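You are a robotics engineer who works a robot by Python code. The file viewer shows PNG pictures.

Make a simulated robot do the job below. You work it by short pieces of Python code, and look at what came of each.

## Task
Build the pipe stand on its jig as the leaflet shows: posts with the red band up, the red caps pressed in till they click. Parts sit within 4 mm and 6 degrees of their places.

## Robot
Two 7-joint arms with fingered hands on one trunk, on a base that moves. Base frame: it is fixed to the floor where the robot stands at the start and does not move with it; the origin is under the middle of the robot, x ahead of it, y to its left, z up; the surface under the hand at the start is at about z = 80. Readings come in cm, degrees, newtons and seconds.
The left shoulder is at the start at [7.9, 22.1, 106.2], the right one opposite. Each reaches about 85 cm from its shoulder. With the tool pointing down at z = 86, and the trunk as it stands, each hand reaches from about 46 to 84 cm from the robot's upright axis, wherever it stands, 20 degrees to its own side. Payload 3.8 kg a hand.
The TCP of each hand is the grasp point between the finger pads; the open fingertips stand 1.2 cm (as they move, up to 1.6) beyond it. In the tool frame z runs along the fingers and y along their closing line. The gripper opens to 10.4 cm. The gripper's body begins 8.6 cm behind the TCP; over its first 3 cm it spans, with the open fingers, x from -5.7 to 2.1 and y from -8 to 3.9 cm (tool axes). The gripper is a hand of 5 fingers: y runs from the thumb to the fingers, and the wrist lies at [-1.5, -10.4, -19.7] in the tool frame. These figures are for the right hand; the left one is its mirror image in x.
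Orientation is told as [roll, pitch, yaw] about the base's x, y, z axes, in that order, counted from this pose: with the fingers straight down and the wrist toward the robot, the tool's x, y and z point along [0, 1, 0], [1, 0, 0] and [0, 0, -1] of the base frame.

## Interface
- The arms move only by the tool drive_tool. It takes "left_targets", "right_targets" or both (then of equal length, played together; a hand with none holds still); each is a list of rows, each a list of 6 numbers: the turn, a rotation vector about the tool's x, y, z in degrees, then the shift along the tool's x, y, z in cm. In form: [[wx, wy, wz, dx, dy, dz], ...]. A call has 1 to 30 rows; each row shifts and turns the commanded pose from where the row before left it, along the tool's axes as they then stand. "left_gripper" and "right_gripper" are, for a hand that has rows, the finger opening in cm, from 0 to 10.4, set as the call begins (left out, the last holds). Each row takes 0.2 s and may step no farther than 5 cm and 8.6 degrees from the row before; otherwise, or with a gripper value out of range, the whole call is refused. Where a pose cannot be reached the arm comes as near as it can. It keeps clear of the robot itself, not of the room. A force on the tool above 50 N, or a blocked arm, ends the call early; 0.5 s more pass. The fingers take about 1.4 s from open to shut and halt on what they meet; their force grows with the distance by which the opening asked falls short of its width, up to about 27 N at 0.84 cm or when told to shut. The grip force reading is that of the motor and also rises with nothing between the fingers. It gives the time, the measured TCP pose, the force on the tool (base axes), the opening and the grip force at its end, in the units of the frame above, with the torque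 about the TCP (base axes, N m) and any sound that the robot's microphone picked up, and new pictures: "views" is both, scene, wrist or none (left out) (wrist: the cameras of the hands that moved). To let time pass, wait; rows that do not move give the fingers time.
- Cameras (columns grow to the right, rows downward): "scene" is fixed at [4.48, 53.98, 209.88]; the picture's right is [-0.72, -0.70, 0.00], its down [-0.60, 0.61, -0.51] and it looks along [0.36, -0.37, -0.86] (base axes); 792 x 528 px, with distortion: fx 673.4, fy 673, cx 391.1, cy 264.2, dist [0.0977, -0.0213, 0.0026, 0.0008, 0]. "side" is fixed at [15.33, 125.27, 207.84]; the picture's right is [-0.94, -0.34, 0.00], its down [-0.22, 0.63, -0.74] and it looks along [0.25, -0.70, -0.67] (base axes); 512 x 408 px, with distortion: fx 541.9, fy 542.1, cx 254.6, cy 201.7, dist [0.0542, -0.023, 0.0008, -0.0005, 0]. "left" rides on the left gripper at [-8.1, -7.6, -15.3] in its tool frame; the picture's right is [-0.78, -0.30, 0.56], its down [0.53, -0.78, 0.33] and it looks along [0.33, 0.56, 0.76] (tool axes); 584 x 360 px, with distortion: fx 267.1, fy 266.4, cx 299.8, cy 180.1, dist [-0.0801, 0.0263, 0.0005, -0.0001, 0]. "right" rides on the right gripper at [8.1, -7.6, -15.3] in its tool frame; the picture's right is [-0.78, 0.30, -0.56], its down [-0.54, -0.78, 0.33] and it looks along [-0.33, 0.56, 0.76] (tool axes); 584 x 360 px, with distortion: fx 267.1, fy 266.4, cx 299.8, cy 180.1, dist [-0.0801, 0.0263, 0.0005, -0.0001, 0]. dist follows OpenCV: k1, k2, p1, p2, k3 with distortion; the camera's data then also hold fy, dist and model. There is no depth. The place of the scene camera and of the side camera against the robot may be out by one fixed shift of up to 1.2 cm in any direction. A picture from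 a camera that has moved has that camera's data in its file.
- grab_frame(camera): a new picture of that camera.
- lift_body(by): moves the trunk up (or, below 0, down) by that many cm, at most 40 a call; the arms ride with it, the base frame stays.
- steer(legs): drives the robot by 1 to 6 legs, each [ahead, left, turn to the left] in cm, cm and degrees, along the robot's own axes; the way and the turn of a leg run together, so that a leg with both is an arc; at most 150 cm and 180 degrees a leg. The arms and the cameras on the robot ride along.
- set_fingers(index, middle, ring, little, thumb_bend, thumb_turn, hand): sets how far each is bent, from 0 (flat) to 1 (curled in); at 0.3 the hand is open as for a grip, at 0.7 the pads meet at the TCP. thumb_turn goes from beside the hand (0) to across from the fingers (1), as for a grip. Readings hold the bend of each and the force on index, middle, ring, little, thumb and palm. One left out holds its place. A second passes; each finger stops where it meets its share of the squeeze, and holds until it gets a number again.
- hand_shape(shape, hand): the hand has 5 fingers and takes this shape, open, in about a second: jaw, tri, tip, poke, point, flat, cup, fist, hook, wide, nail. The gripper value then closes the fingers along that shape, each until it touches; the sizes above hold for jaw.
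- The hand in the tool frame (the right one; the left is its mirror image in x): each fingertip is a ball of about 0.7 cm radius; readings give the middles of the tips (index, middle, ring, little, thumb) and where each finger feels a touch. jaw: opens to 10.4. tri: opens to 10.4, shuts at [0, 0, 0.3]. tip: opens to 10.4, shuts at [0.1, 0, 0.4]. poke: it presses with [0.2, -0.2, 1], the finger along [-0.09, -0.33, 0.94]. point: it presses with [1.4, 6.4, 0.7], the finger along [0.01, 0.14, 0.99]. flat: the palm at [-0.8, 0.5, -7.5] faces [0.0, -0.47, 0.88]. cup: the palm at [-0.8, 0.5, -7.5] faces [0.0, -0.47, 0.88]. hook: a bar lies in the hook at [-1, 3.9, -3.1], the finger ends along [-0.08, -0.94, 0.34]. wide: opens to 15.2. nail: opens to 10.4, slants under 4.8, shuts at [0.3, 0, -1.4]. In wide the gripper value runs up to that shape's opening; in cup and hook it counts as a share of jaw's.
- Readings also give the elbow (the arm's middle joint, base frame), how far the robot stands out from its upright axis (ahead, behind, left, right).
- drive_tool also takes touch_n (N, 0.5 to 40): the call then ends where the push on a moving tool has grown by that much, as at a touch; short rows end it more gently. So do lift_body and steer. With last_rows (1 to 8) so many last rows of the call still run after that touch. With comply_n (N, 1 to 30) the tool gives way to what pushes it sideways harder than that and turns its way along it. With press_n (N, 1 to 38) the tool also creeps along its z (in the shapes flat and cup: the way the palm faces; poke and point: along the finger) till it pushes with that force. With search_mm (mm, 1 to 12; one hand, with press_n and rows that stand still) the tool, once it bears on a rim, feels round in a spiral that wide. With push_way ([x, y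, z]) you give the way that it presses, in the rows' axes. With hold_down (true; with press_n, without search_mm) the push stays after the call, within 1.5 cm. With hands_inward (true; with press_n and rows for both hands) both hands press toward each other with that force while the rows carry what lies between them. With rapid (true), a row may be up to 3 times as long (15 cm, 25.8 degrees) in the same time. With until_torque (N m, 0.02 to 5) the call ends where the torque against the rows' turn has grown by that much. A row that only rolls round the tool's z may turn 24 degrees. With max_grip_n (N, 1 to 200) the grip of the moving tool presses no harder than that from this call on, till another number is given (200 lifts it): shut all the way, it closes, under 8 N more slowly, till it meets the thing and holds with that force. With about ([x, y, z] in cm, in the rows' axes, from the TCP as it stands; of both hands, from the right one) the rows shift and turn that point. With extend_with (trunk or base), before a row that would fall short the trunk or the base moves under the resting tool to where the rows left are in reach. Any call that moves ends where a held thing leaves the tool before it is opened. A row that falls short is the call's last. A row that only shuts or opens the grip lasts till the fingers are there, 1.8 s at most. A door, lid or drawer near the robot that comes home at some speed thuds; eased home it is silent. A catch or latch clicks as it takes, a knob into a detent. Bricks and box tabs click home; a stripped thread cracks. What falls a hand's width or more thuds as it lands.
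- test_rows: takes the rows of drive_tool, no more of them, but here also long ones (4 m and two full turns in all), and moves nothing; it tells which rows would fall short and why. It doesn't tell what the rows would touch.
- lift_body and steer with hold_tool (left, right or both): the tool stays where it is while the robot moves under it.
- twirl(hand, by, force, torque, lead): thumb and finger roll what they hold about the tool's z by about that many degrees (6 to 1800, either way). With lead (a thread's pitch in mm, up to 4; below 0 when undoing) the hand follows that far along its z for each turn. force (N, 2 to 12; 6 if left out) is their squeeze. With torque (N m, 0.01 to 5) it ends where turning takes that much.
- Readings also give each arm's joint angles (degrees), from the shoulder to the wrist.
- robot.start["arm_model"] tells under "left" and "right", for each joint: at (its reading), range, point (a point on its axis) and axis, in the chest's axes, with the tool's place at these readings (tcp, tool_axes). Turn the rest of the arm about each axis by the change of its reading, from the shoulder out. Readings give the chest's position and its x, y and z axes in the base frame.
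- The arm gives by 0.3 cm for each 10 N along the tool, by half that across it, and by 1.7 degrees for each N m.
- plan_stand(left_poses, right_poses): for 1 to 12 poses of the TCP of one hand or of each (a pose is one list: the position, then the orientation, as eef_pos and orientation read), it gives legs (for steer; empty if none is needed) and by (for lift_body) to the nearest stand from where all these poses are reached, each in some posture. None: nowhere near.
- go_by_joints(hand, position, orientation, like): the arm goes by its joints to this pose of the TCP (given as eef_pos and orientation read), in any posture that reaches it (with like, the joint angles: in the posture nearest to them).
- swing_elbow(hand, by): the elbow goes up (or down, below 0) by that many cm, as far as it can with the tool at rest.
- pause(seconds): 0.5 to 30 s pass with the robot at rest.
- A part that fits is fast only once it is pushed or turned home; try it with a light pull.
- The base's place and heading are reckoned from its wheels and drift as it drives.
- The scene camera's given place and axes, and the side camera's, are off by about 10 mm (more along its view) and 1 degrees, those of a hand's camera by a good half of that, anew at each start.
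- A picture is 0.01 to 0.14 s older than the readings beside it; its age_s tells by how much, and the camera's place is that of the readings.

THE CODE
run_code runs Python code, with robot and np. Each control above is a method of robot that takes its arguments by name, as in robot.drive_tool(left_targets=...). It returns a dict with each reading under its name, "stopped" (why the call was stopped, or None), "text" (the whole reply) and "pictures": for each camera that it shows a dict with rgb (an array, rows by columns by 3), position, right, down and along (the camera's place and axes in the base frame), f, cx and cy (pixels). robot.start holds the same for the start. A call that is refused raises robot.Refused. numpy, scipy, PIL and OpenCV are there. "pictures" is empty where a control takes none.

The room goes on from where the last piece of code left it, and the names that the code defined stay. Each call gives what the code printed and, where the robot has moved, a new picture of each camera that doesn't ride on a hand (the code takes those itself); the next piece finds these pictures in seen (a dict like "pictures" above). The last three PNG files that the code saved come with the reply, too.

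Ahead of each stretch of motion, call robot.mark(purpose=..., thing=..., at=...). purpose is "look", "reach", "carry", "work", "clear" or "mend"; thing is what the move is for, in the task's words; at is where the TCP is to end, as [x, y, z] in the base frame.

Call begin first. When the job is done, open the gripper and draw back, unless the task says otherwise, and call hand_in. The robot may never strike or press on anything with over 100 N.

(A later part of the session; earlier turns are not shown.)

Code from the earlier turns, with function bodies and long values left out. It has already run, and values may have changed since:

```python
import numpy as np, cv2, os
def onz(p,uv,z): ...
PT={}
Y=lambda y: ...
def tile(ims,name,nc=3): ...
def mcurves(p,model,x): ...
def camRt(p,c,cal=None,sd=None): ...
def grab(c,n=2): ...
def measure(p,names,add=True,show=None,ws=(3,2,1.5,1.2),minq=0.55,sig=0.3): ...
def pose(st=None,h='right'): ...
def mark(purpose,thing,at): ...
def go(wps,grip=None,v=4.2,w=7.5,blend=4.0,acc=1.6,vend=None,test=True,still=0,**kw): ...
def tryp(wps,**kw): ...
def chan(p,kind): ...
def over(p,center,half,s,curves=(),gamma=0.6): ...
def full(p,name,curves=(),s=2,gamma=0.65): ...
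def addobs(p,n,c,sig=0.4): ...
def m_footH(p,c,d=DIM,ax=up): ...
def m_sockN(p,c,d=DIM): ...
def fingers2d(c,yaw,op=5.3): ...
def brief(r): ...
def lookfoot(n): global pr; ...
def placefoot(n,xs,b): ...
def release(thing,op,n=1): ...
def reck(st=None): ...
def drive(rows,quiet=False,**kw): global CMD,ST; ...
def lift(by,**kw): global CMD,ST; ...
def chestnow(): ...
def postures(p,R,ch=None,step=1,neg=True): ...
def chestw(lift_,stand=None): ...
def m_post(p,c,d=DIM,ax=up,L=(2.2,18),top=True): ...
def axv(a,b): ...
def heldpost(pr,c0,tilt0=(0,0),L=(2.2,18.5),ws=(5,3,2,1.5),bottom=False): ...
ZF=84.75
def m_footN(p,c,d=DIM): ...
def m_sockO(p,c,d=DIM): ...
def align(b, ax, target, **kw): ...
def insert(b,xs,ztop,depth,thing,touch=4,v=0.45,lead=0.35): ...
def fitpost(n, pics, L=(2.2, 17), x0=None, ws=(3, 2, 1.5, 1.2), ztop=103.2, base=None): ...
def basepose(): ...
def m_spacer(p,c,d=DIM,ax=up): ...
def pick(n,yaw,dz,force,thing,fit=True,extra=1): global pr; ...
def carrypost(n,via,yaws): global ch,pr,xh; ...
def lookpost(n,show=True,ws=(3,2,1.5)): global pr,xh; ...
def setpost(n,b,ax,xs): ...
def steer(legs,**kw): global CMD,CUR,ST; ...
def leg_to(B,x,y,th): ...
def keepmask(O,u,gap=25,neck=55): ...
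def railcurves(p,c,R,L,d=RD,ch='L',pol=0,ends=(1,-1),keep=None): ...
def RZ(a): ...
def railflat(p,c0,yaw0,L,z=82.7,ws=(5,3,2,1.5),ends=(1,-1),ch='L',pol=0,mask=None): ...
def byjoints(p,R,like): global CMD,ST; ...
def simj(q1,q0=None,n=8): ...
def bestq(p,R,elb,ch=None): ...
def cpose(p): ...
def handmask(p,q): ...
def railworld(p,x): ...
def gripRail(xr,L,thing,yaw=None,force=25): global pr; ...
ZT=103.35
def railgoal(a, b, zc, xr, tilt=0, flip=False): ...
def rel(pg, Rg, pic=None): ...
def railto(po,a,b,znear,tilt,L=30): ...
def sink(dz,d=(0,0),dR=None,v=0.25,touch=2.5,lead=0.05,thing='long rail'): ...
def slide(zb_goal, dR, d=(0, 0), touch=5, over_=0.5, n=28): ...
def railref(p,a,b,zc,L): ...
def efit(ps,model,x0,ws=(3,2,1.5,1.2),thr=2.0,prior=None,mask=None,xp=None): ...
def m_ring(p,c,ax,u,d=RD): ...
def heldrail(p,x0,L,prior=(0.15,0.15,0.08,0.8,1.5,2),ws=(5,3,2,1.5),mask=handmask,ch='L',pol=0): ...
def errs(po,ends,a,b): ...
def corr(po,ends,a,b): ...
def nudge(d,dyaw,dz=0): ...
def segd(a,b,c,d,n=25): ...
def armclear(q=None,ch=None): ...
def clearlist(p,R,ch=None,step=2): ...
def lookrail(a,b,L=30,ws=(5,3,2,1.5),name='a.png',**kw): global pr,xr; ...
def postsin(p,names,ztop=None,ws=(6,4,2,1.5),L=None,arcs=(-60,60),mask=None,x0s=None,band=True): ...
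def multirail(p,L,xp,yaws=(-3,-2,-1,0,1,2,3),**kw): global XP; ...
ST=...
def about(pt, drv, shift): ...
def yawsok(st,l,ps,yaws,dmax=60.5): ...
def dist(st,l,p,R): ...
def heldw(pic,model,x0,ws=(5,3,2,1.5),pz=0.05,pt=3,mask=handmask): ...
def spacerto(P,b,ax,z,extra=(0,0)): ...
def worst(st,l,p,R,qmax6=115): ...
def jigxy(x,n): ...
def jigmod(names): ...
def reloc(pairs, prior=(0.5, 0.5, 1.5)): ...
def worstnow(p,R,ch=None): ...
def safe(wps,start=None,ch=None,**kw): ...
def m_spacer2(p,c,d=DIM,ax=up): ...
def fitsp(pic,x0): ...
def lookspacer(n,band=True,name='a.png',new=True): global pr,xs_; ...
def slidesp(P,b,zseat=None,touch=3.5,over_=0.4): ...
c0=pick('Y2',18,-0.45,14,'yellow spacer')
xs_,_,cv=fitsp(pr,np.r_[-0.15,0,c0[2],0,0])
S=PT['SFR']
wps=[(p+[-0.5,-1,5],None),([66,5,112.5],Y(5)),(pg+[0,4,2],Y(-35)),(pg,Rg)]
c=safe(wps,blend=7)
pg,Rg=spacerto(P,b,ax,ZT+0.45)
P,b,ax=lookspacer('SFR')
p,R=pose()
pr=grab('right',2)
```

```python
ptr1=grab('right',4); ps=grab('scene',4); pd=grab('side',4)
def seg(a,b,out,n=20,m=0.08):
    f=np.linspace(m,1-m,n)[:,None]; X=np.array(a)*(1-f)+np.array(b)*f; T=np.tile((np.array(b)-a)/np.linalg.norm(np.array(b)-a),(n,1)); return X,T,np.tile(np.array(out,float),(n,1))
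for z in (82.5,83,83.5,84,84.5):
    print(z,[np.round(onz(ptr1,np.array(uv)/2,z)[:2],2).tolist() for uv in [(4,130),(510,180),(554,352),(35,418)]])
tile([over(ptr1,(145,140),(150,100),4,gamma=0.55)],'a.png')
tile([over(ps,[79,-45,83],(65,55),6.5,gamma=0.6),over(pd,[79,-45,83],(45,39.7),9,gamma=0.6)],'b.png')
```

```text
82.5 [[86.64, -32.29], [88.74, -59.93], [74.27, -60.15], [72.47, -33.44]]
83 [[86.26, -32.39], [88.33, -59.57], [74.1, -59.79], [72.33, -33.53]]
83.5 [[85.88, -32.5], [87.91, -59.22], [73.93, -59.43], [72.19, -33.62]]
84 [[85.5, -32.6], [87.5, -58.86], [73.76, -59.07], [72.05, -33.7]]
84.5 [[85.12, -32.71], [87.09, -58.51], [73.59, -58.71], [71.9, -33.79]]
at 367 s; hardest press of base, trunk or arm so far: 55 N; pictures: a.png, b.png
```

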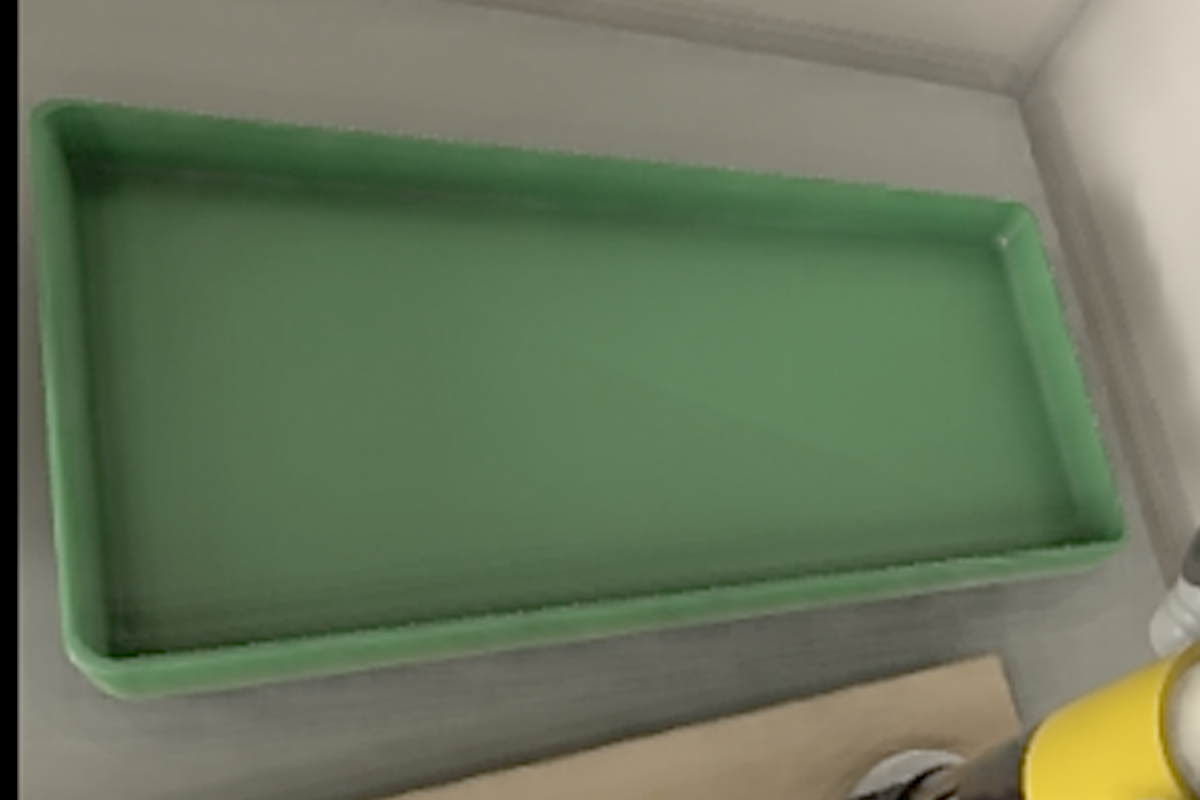

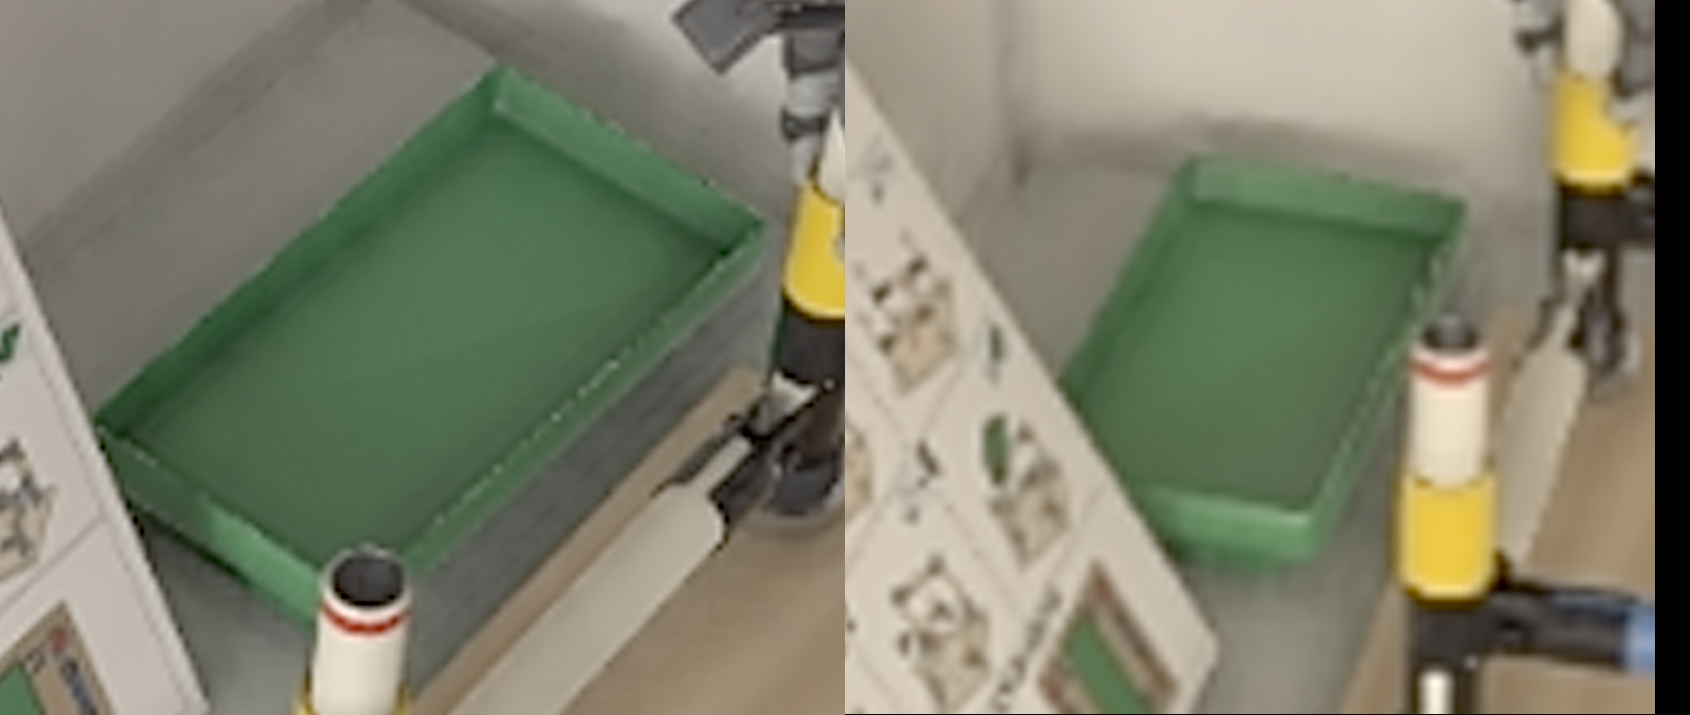

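```python
def trayedges(p,c,R,L,W,H,n=16,tp=0.0):
    # c: middle of the rim; R: tray axes (x long); silhouette edges seen from the camera
    t=camRt(p,p['cam'])[1]; m=[]; u,v,w=R.T
    for o,hl,a,ha in ((u,L/2,v,W/2),(-u,L/2,v,W/2),(v,W/2,u,L/2),(-v,W/2,u,L/2)):
        top=c+o*hl; bot=c+o*(hl-tp)-w*H; nrm=o*H-w*tp
        e=bot if (t-top)@nrm>0 else top
        m.append((seg(e-a*ha,e+a*ha,o if e is top else o-w*0.5,n),'green',-1))
    return m
def tmod(p,x): return trayedges(p,x[:3],RZ(x[3]),x[4],x[5],x[6],tp=x[7])
def tmod2(p,x):
    m=tmod(p,x); t=camRt(p,p['cam'])[1]; R=RZ(x[3]); u,v,w=R.T
    if p['cam']=='right':
        e=x[:3]+v*(x[5]/2-0.15); m.append((seg(e-u*x[4]/2,e+u*x[4]/2,v),'L',1))
    return m
xt=efit([ptr1,ps,pd],tmod2,[79.5,-46,84,93.5,26,13.6,2.6,0.1],ws=(4,3,2,1.5,1.2),prior=[3,3,3,3,3,3,1,0.3]); print(xt,efit.q)
tile([over(ptr1,(145,140),(150,100),4,mcurves(ptr1,tmod2,xt),gamma=0.55)],'a.png')
tile([over(ps,[79,-45,83],(65,55),6.5,mcurves(ps,tmod2,xt),gamma=0.6),over(pd,[79,-45,83],(45,39.7),9,mcurves(pd,tmod2,xt),gamma=0.6)],'b.png')
```

```text
[ 79.73 -45.88  83.98  93.61  25.95  13.59   3.59   0.37] (141, 212, 0.19)
at 367 s; hardest press of base, trunk or arm so far: 55 N; pictures: a.png, b.png
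```

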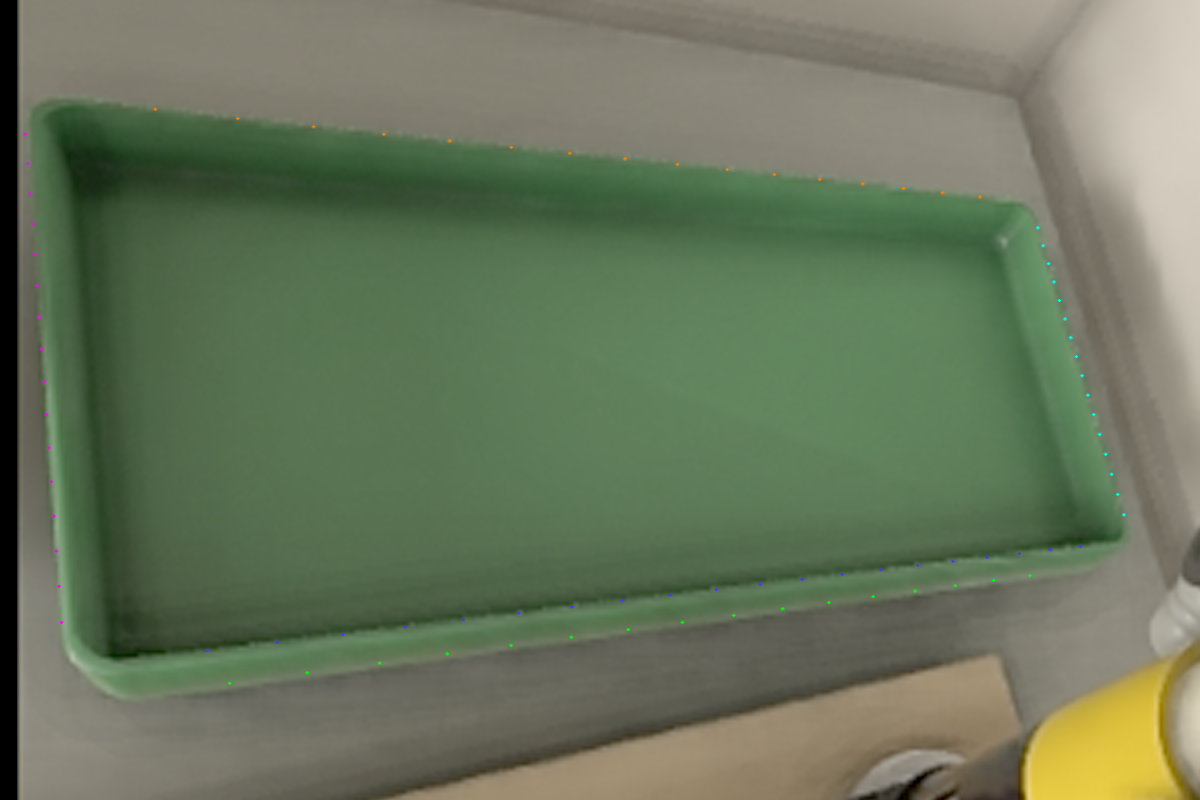

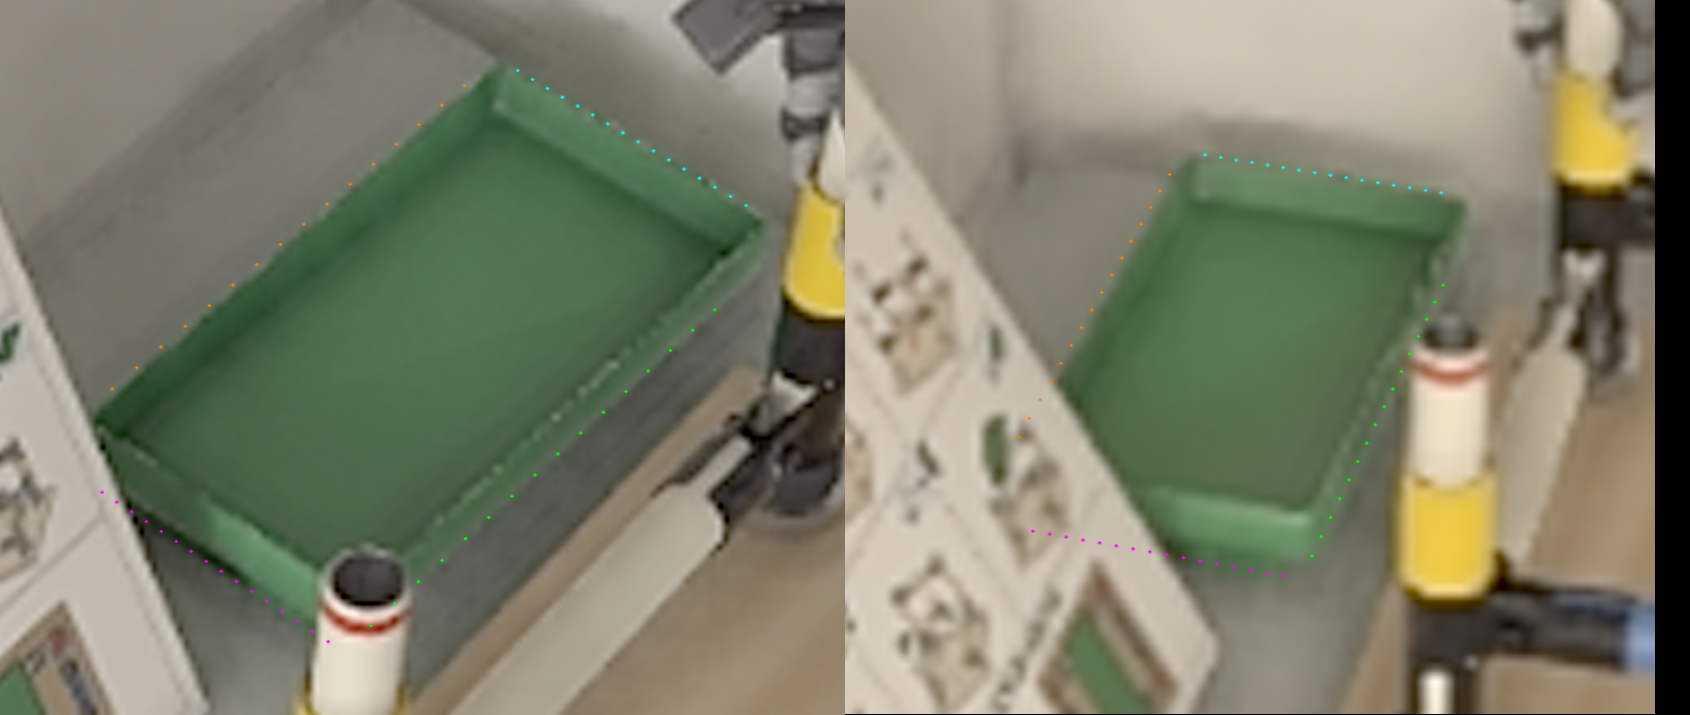

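```python
p=release('yellow spacer',5.2,2)
p,R=pose(); mark('clear','yellow spacer',np.r_[p[:2],106])
go([(np.r_[p[:2],106],None)],v=3.5,acc=1.2,vend=3)
T=PT['Y3']+[0,0.25,0]
wps=[([65,-42,110],Y(-32)),([66,0,109],Y(3)),(np.r_[T[:2],92.5],Y(16))]
assert safe(wps,blend=7)>2
mark('reach','yellow spacer',T-[0,0,0.45])
go(wps,acc=2.2,vend=1.2,blend=7)
lift(-3)
pr=grab('right',2); o=measure(pr,['Y3','Y4'],add=False,ws=(5,3,2,1.5),minq=0.35); full(pr,'a.png')
print(tryp([(o['Y3']-[0,0,0.45],Y(16))]))
```

```text
t 370.5 p [ 65.55 -50.18 105.93] ori [ -0.9   -1.2  -38.02] F [0.5, 0.5, 0.8] T [0.03, -0.01, -0.01] w 5.17 g 0.1 ff [0.0, 0.0, 0.0, 0.0, 0.0, 0.0] el [33.22, -22.04, 117.98] q [-3.5, 56.8, 99.4, 51.5, 1.2, -70.4, -9.1] |  ['hardest press of base, trunk or arm so far: 55 N', 'stops so far: 2']
   meas-cmd [ 0.08 -0.01 -0.05  0.    0.    0.  ]
worst elbow clearance [6, 5, 5, 4, 5, 5, 5, 6, 6, 6, 6, 5, 5, 5, 4, 5, 6, 7, 9, 11, 14, 17, 19]
t 375.6 p [72.78 29.2  92.07] ori [-0.1   0.3  16.18] F [-0.4, -0.3, 0.4] T [0.01, -0.01, -0.01] w 5.17 g 0.0 ff [0.1, 0.0, 0.0, 0.0, 0.0, 0.1] el [34.91, 6.73, 112.81] q [43.4, 14.3, 11.8, 49.2, -8.5, -58.4, 17.9] |  ['hardest press of base, trunk or arm so far: 55 N', 'stops so far: 2']
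   meas-cmd [-0.01  0.04 -0.48 -0.17  0.27  0.18]
t 376.6 p [72.44 29.09 89.17] ori [ 0.    0.2  16.18] F [-0.4, -0.4, 0.0] T [0.0, 0.0, 0.01] w 5.17 g 0.2 ff [0.0, 0.0, 0.0, 0.1, 0.1, 0.0] el [34.97, 6.6, 109.05] q [42.3, 14.8, 10.9, 52.0, -7.2, -59.4, 18.4] |  ['hardest press of base, trunk or arm so far: 55 N', 'stops so far: 2']
chest [-3.7, 8.75, 128.71] [-35.5, 10.1]
  right Y3 [72.96 29.11] d [0.08 0.2 ] (86, 88, 0.19) 
  right Y4 [74.29 23.37] d [0.02 0.23] (11, 88, 0.13) BAD
3 every row is in reach
every row is in reach
right fingertips at the last pose, as now bent (base frame): [[77.0, 28.3, 84.9], [77.4, 26.5, 84.9], [73.9, 24.1, 90.9], [74.1, 23.0, 91.5], [70.7, 25.8, 85.0]]
at 377 s; hardest press of base, trunk or arm so far: 55 N; pictures: scene, side, a.png
```

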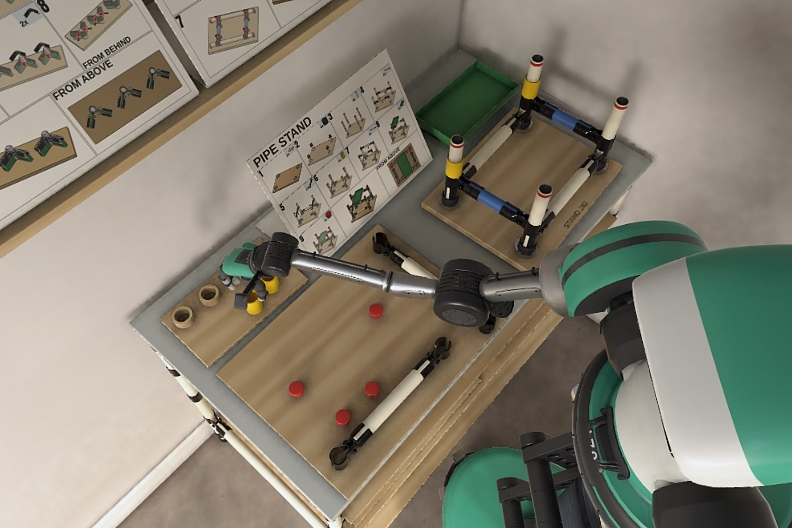

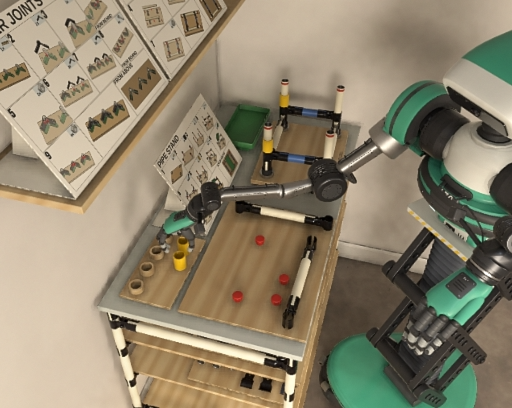

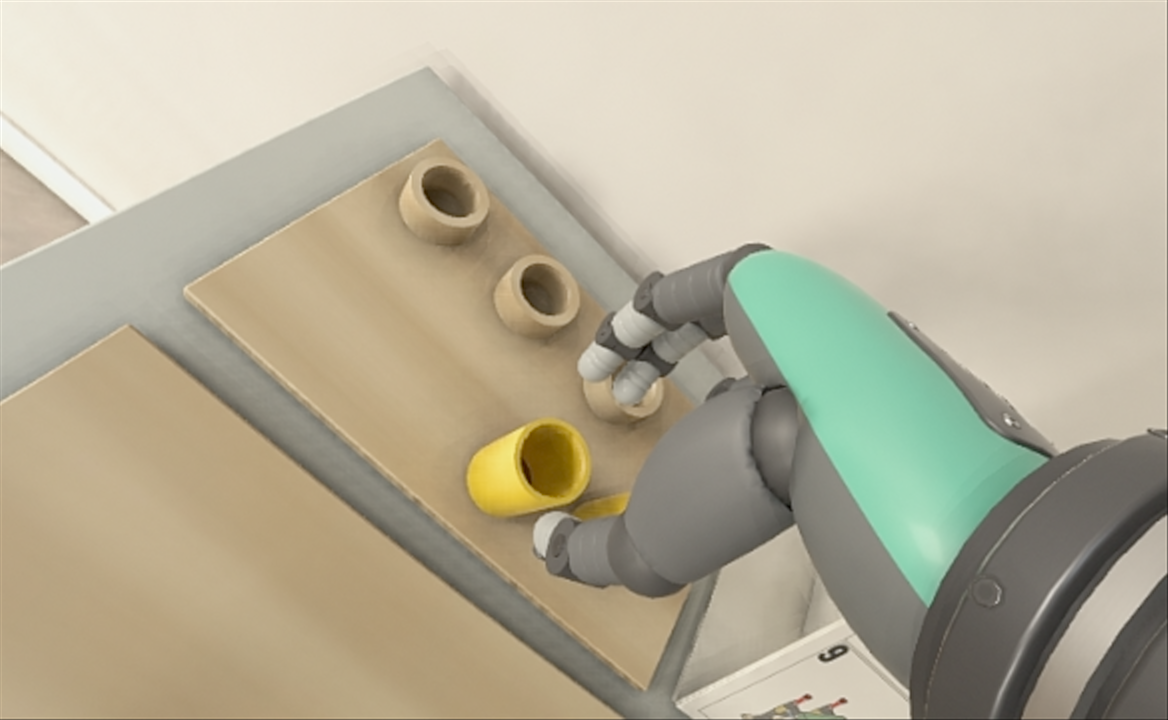

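```python
c0=pick('Y3',16,-0.45,14,'yellow spacer')
xs_,_,cv=fitsp(pr,np.r_[-0.2,0,c0[2],0,0]); print(c0,xs_,efit.q); assert ST['right_grasp_force']>10 and ST['right_width']>2.3
p,R=pose(); S=PT['SNR']+[0.2,0.2,0]
for y in (-45,-30,-15):
    Rg=Y(y); pg=np.r_[S[:2],110.5]-Rg@np.r_[xs_[:2],0]
    wps=[(p+[-0.5,-0.5,8],None),([65,2,113],Y(3)),([56,-30,114],Y(y/2-5)),(pg+[1,3,2],Y(y)),(pg,Rg)]
    c=safe(wps+[(pg-[0,0,13],None)],blend=7); print(y,tryp(wps+[(pg-[0,0,13],None)],blend=7).split('\n')[0])
```

```text
right Y3 [72.96 29.11] d [0.08 0.2 ] (86, 88, 0.19) 
t 377.7 p [73.27 29.14 85.42] ori [ 0.    0.2  16.18] F [0.1, 0.0, 0.3] T [0.04, -0.01, 0.03] w 5.17 g 0.1 ff [0.0, 0.0, 0.0, 0.0, 0.1, 0.1] el [36.04, 7.03, 110.28] q [45.1, 15.3, 10.3, 40.8, -8.0, -51.1, 19.6] |  ['hardest press of base, trunk or arm so far: 55 N', 'stops so far: 2']
   meas-cmd [ 0.31  0.02  0.06 -0.05  0.19  0.18]
t 379.2 p [73.18 29.09 85.31] ori [-0.1   0.2  16.18] F [-1.0, -0.2, -0.2] T [0.01, -0.04, -0.02] w 2.77 g 9.6 ff [3.9, 5.4, 0.0, 0.0, 9.1, 0.0] el [35.79, 7.06, 110.46] q [45.1, 15.3, 10.3, 40.5, -8.1, -50.8, 19.7] |  ['hardest press of base, trunk or arm so far: 55 N', 'stops so far: 2']
   meas-cmd [ 0.22 -0.03 -0.05 -0.15  0.17  0.18]
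[[0.85, 1.85, 0.46], [-0.84, 1.9, 0.36], [-2.47, -0.7, -5.8], [-3.59, -0.87, -6.36], [-0.03, -2.53, 0.26]]
[ 0.08 -0.21 -0.5 ] [-0.06 -0.1  -0.48  0.56  0.49] (72, 116, 0.18)
Traceback (most recent call last):
  File "code150", line 2, in <module>
    xs_,_,cv=fitsp(pr,np.r_[-0.2,0,c0[2],0,0]); print(c0,xs_,efit.q); assert ST['right_grasp_force']>10 and ST['right_width']>2.3
                                                                             ^^^^^^^^^^^^^^^^^^^^^^^^^^^^^^^^^^^^^^^^^^^^^^^^^^^^
AssertionError
at 379 s; hardest press of base, trunk or arm so far: 55 N; pictures: scene, side
```

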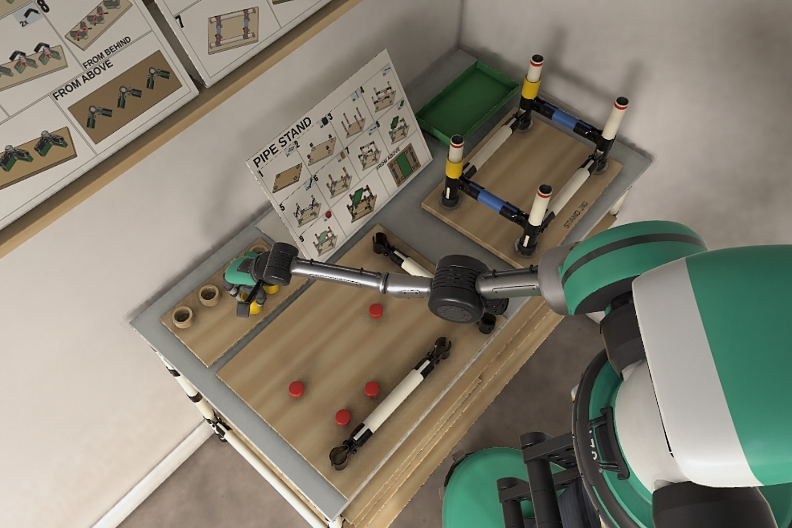

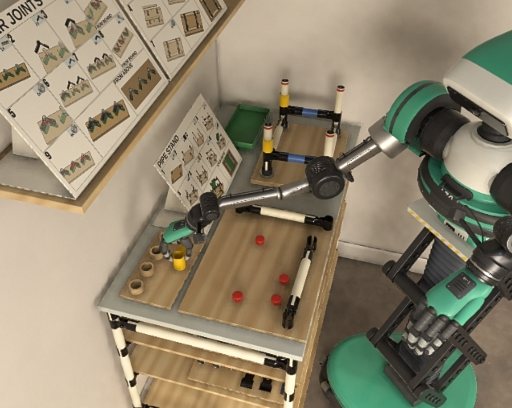

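```python
p,R=pose(); S=PT['SNR']+[0.2,0.2,0]
for y in (-45,-30,-15):
    Rg=Y(y); pg=np.r_[S[:2],110.5]-Rg@np.r_[xs_[:2],0]
    wps=[(p+[-0.5,-0.5,8],None),([65,2,113],Y(3)),([56,-30,114],Y(y/2-5)),(pg+[1,3,2],Y(y)),(pg,Rg)]
    c=safe(wps+[(pg-[0,0,13],None)],blend=7); tryp(wps+[(pg-[0,0,13],None)],blend=7)
```

```text
worst elbow clearance [18, 17, 15, 12, 9, 7, 6, 4, 4, 3, 3, 3, 3, 4, 4, 5, 5, 5, 4, 4, 4, 3, 3, 3, 3, 3, 3, 3, 3]
29 every row is in reach
worst elbow clearance [18, 17, 15, 12, 9, 7, 6, 4, 4, 3, 3, 3, 3, 4, 4, 5, 5, 5, 4, 4, 4, 3, 3, 3, 4, 3, 3, 3, 3]
29 every row is in reach
worst elbow clearance [18, 17, 15, 12, 9, 7, 6, 4, 4, 3, 3, 3, 3, 4, 4, 5, 5, 4, 4, 4, 3, 3, 3, 4, 5, 4, 3, 3, 3]
29 every row is in reach
at 379 s; hardest press of base, trunk or arm so far: 55 N; pictures: scene, side
```

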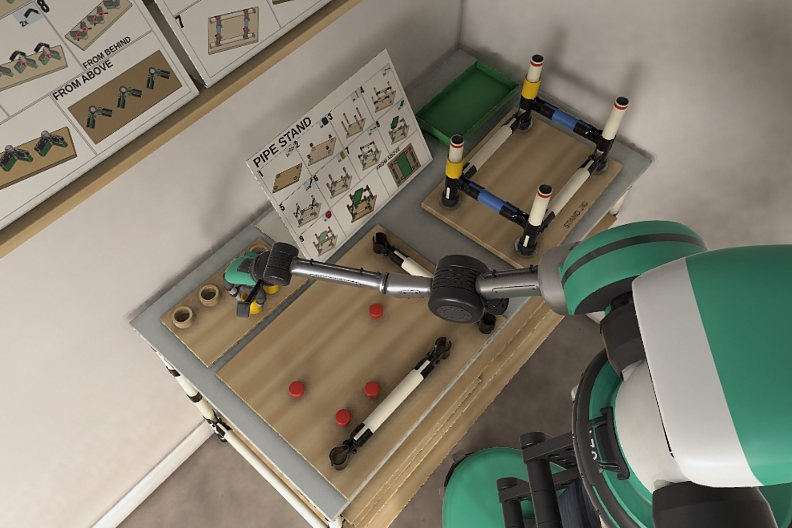

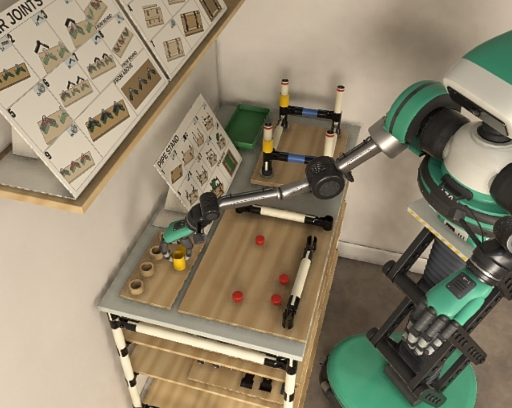

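```python
y=-35; Rg=Y(y); pg=np.r_[S[:2],110.5]-Rg@np.r_[xs_[:2],0]
mark('carry','yellow spacer',np.r_[pg[:2],97.5])
lift(2.5); assert ST['right_grasp_force']>10
p,R=pose()
wps=[(p+[-0.5,-0.5,6],None),([65,2,113],Y(3)),([56,-30,114],Y(y/2-5)),(pg+[1,3,2],Y(y)),(pg,Rg)]
assert safe(wps,blend=7)>2
go(wps,blend=7,vend=0.8); print(armclear())
P,b,ax=lookspacer('SNR')
```

```text
t 380.2 p [73.26 29.12 87.75] ori [-0.1   0.2  16.18] F [0.1, -0.3, -0.5] T [0.03, 0.02, 0.02] w 2.71 g 9.9 ff [4.4, 5.3, 0.0, 0.1, 9.5, 0.0] el [35.78, 6.64, 112.91] q [45.3, 15.9, 8.6, 39.3, -7.2, -50.6, 20.5] |  ['hardest press of base, trunk or arm so far: 55 N', 'stops so far: 2']
chest [-3.87, 8.62, 130.97] [-38.0, 7.6]
Traceback (most recent call last):
  File "code152", line 3, in <module>
    lift(2.5); assert ST['right_grasp_force']>10
                      ^^^^^^^^^^^^^^^^^^^^^^^^^^
AssertionError
at 380 s; hardest press of base, trunk or arm so far: 55 N; pictures: scene, side
```

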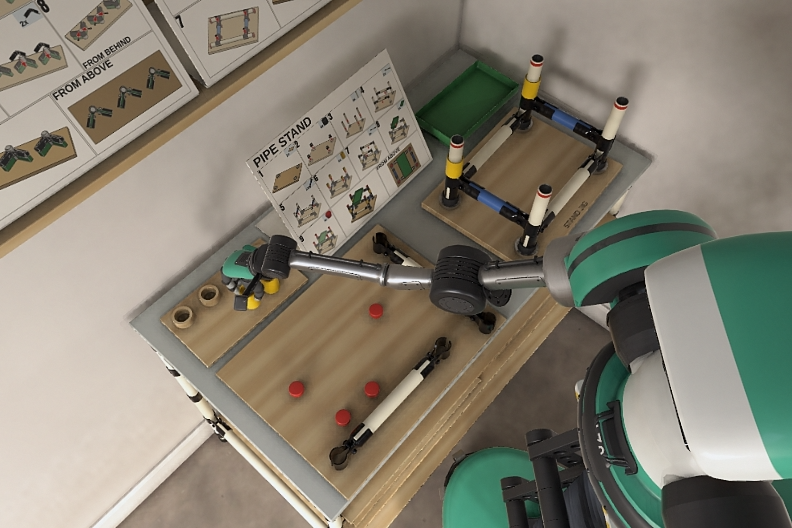

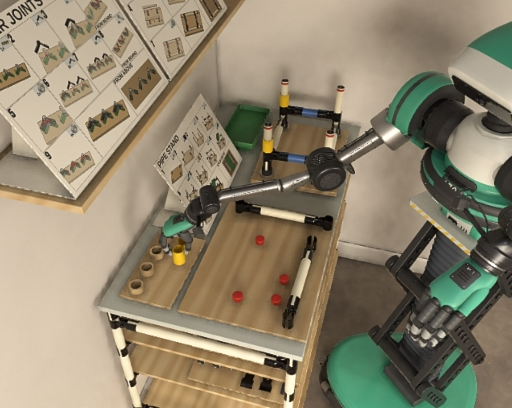

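```python
p,R=pose()
wps=[(p+[-0.5,-0.5,6],None),([65,2,113],Y(3)),([56,-30,114],Y(y/2-5)),(pg+[1,3,2],Y(y)),(pg,Rg)]
assert safe(wps,blend=7)>2
go(wps,blend=7,vend=0.8); print(armclear())
P,b,ax=lookspacer('SNR')
```

```text
worst elbow clearance [20, 18, 15, 12, 10, 8, 6, 5, 5, 4, 4, 4, 5, 5, 6, 7, 7, 6, 6, 6, 5, 5, 4, 4, 5, 5]
t 386.1 p [ 44.29 -52.57 110.34] ori [  0.3   -0.3  -35.32] F [0.1, 0.2, 0.1] T [0.01, -0.02, -0.02] w 2.59 g 13.8 ff [5.4, 7.3, 0.0, 0.0, 12.4, 0.0] el [26.01, -22.51, 111.62] q [-13.1, 41.0, 125.4, 87.9, 10.5, -98.2, -29.7] |  ['hardest press of base, trunk or arm so far: 55 N', 'stops so far: 2']
   meas-cmd [-0.52  0.34 -0.16  0.06 -0.42 -0.32]
[26.68 33.35  7.03 21.42]
spacer in tool [-0.14 -0.01 -0.42  1.45  1.03] (73, 116, 0.18)
 post SNR [ 44.58 -52.89] off [0.08 0.18] tilt [-0.08 -0.04] (68, 76, 0.12)
 bottom [ 44.18 -52.45 105.83] shift needed [ 0.41 -0.44] tilt [ 0.1  -1.74]
at 386 s; hardest press of base, trunk or arm so far: 55 N; pictures: scene, side, a.png
```

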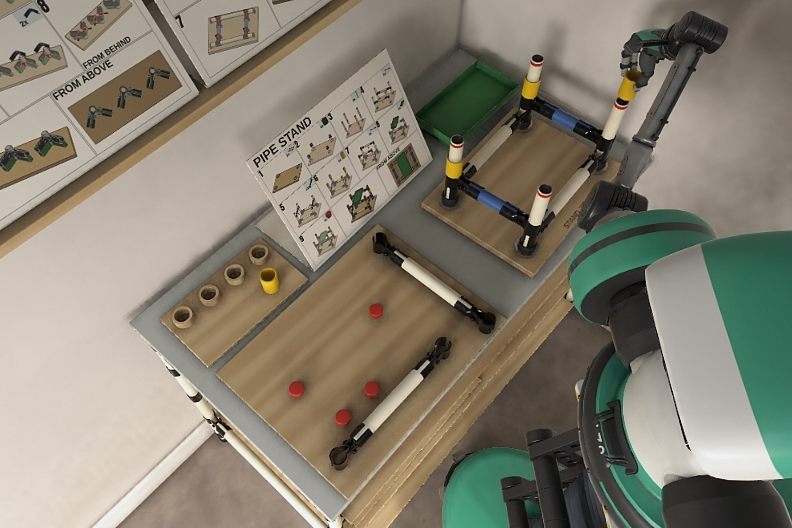

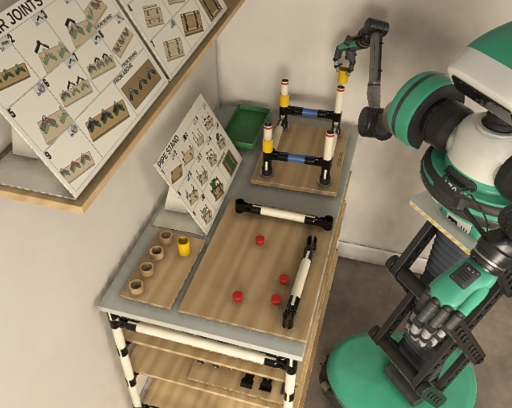

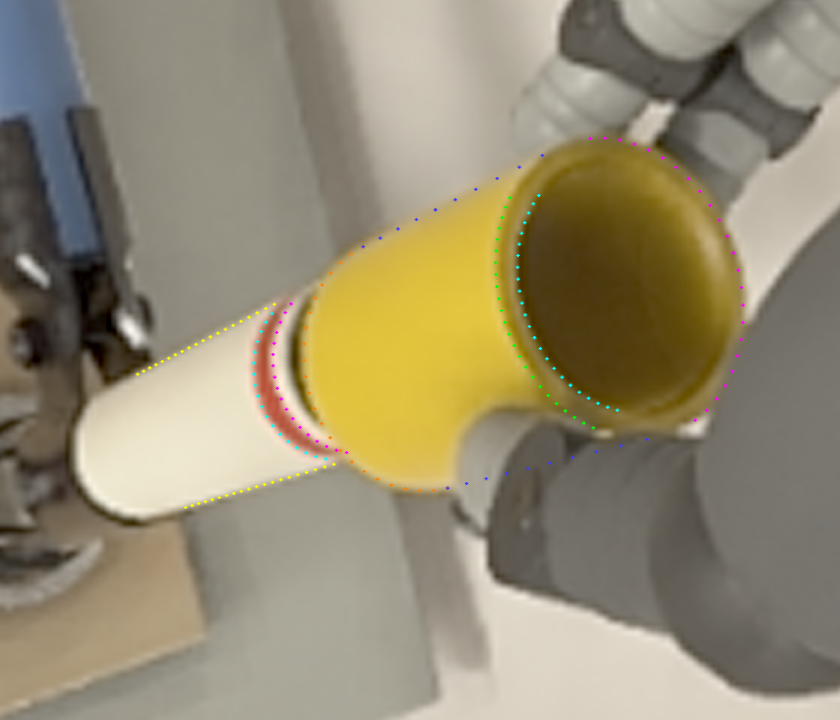

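```python
pg,Rg=spacerto(P,b,ax,ZT+0.45)
go([(pg,Rg)],v=0.9,acc=0.5,vend=0.3)
P,b,ax=lookspacer('SNR')
assert np.linalg.norm(P[:2]-b[:2])<0.45 and efit.q[0]>30 and b[2]>ZT+0.15
p,R=pose(); assert safe([(p-[0,0,11.5],None)],v=2)>2
zb=slidesp(P,b,ZF+8.1)
pr=grab('right',2); full(pr,'b.png'); print(armclear())
```

```text
t 387.4 p [ 44.72 -53.1  108.47] ori [ -1.1   -1.5  -35.32] F [-0.4, 0.5, 0.8] T [0.03, 0.0, -0.02] w 2.58 g 9.7 ff [5.1, 6.0, 0.0, 0.0, 9.9, 0.0] el [25.75, -21.8, 110.24] q [-11.8, 38.8, 124.1, 87.6, 10.6, -93.9, -30.6] |  ['hardest press of base, trunk or arm so far: 55 N', 'stops so far: 2']
   meas-cmd [-0.49  0.11  0.01 -0.04 -0.48 -0.34]
spacer in tool [-0.08 -0.07 -0.38  0.44  0.11] (74, 116, 0.18)
 post SNR [ 44.65 -52.96] off [0.15 0.12] tilt [-0.06  0.5 ] (69, 76, 0.1)
 bottom [ 44.67 -53.22 103.76] shift needed [-0.02  0.26] tilt [-0.33  1.47]
worst elbow clearance [4, 4, 4, 4, 4, 4, 4]
t 393.3 p [ 44.71 -52.93  97.4 ] ori [ -1.1   -1.6  -35.42] F [0.6, -1.1, 3.0] T [0.06, 0.04, 0.03] w 2.59 g 13.3 ff [5.3, 6.9, 0.1, 0.1, 10.2, 0.0] el [23.93, -18.24, 107.33] q [-7.2, 29.9, 122.4, 82.2, 12.4, -79.4, -34.7] |  ['hardest press of base, trunk or arm so far: 55 N', 'stops so far: 2']
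   meas-cmd [-0.38  0.02  0.24 -0.1  -0.56 -0.44]
bottom now 92.68764840925633 seat 92.85
[28.32 26.04  8.45  9.98]
at 393 s; hardest press of base, trunk or arm so far: 55 N; pictures: scene, side, a.png, b.png
```

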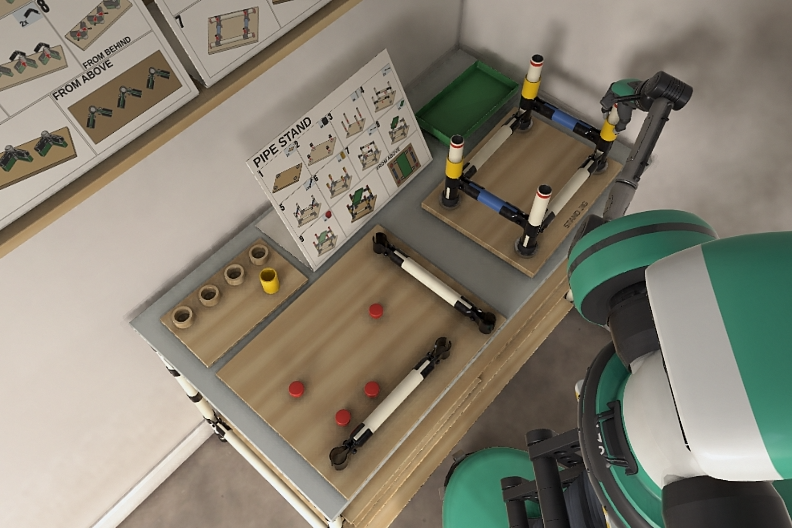

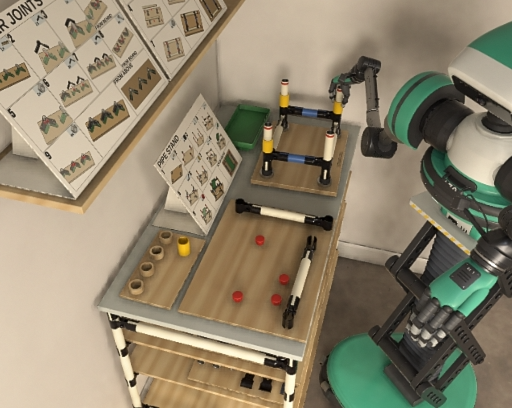

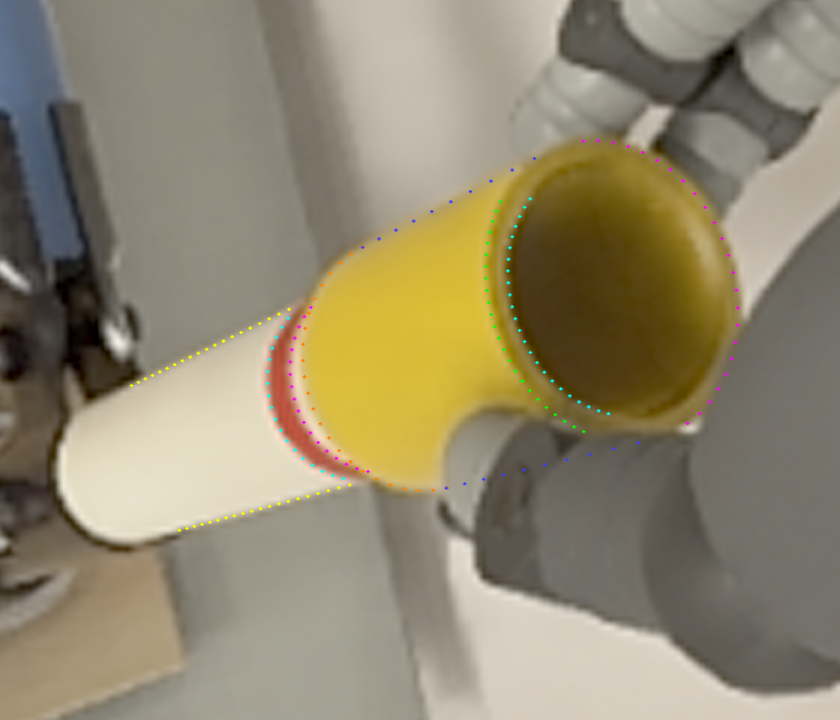

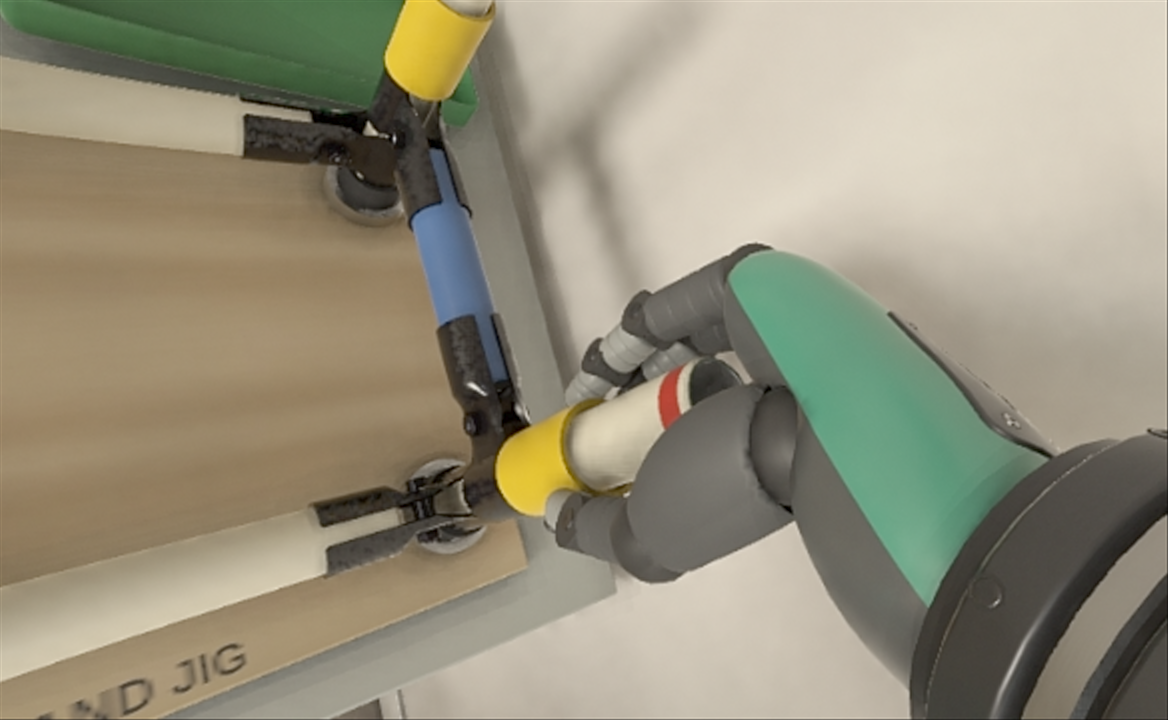

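```python
p=release('yellow spacer',5.2,2)
p,R=pose(); mark('clear','yellow spacer',np.r_[p[:2],106])
go([(np.r_[p[:2],106],None)],v=3.5,acc=1.2,vend=3)
T=PT['Y4']+[0,0.25,0]
wps=[([47,-47,110],Y(-32)),([58,-22,111],Y(-12)),([67,8,104],Y(8)),(np.r_[T[:2],92],Y(14)),(np.r_[T[:2],89.5],Y(14))]
assert safe(wps,blend=6)>2
print(tryp(wps+[(T-[0,0,0.45],None)],blend=6))
mark('reach','yellow spacer',T-[0,0,0.45])
go(wps,acc=2.2,vend=1.0,blend=6)
pr=grab('right',2); o=measure(pr,['Y4'],add=False,ws=(5,3,2,1.5),minq=0.35); full(pr,'a.png')
print(tryp([(o['Y4']-[0,0,0.45],Y(14))]))
```

```text
t 396.5 p [ 44.8  -52.89 106.  ] ori [ -1.1   -1.6  -35.42] F [-0.7, -0.9, 0.4] T [0.0, 0.01, -0.01] w 5.16 g 0.1 ff [0.0, 0.0, 0.1, 0.0, 0.0, 0.0] el [25.01, -20.49, 109.59] q [-10.9, 35.7, 122.8, 87.6, 11.7, -90.8, -30.5] |  ['hardest press of base, trunk or arm so far: 55 N', 'stops so far: 2']
   meas-cmd [-0.35  0.07  0.06 -0.1  -0.56 -0.44]
worst elbow clearance [4, 4, 5, 5, 6, 7, 7, 8, 8, 8, 8, 8, 7, 6, 5, 4, 4, 5, 6, 7, 9, 13, 15, 15]
25 every row is in reach
every row is in reach
right fingertips at the last pose, as now bent (base frame): [[77.6, 22.6, 84.7], [78.0, 20.8, 84.7], [74.4, 18.4, 90.8], [74.5, 17.3, 91.4], [71.2, 20.2, 84.9]]
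t 401.6 p [74.   23.37 89.38] ori [-0.1   0.2  14.28] F [0.2, 0.3, 1.6] T [-0.03, -0.01, 0.01] w 5.16 g 0.0 ff [0.0, 0.1, 0.0, 0.0, 0.0, 0.0] el [34.24, 5.18, 110.61] q [38.4, 14.2, 22.3, 53.3, -9.4, -56.7, 10.7] |  ['hardest press of base, trunk or arm so far: 55 N', 'stops so far: 2']
   meas-cmd [ 0.11 -0.21  0.13 -0.24 -0.39 -0.15]
  right Y4 [74.34 23.22] d [0.06 0.07] (84, 88, 0.11) 
3 every row is in reach
every row is in reach
right fingertips at the last pose, as now bent (base frame): [[77.9, 22.4, 84.9], [78.3, 20.6, 84.8], [74.7, 18.2, 90.8], [74.8, 17.1, 91.4], [71.6, 20.0, 85.0]]
at 402 s; hardest press of base, trunk or arm so far: 55 N; pictures: scene, side, a.png
```

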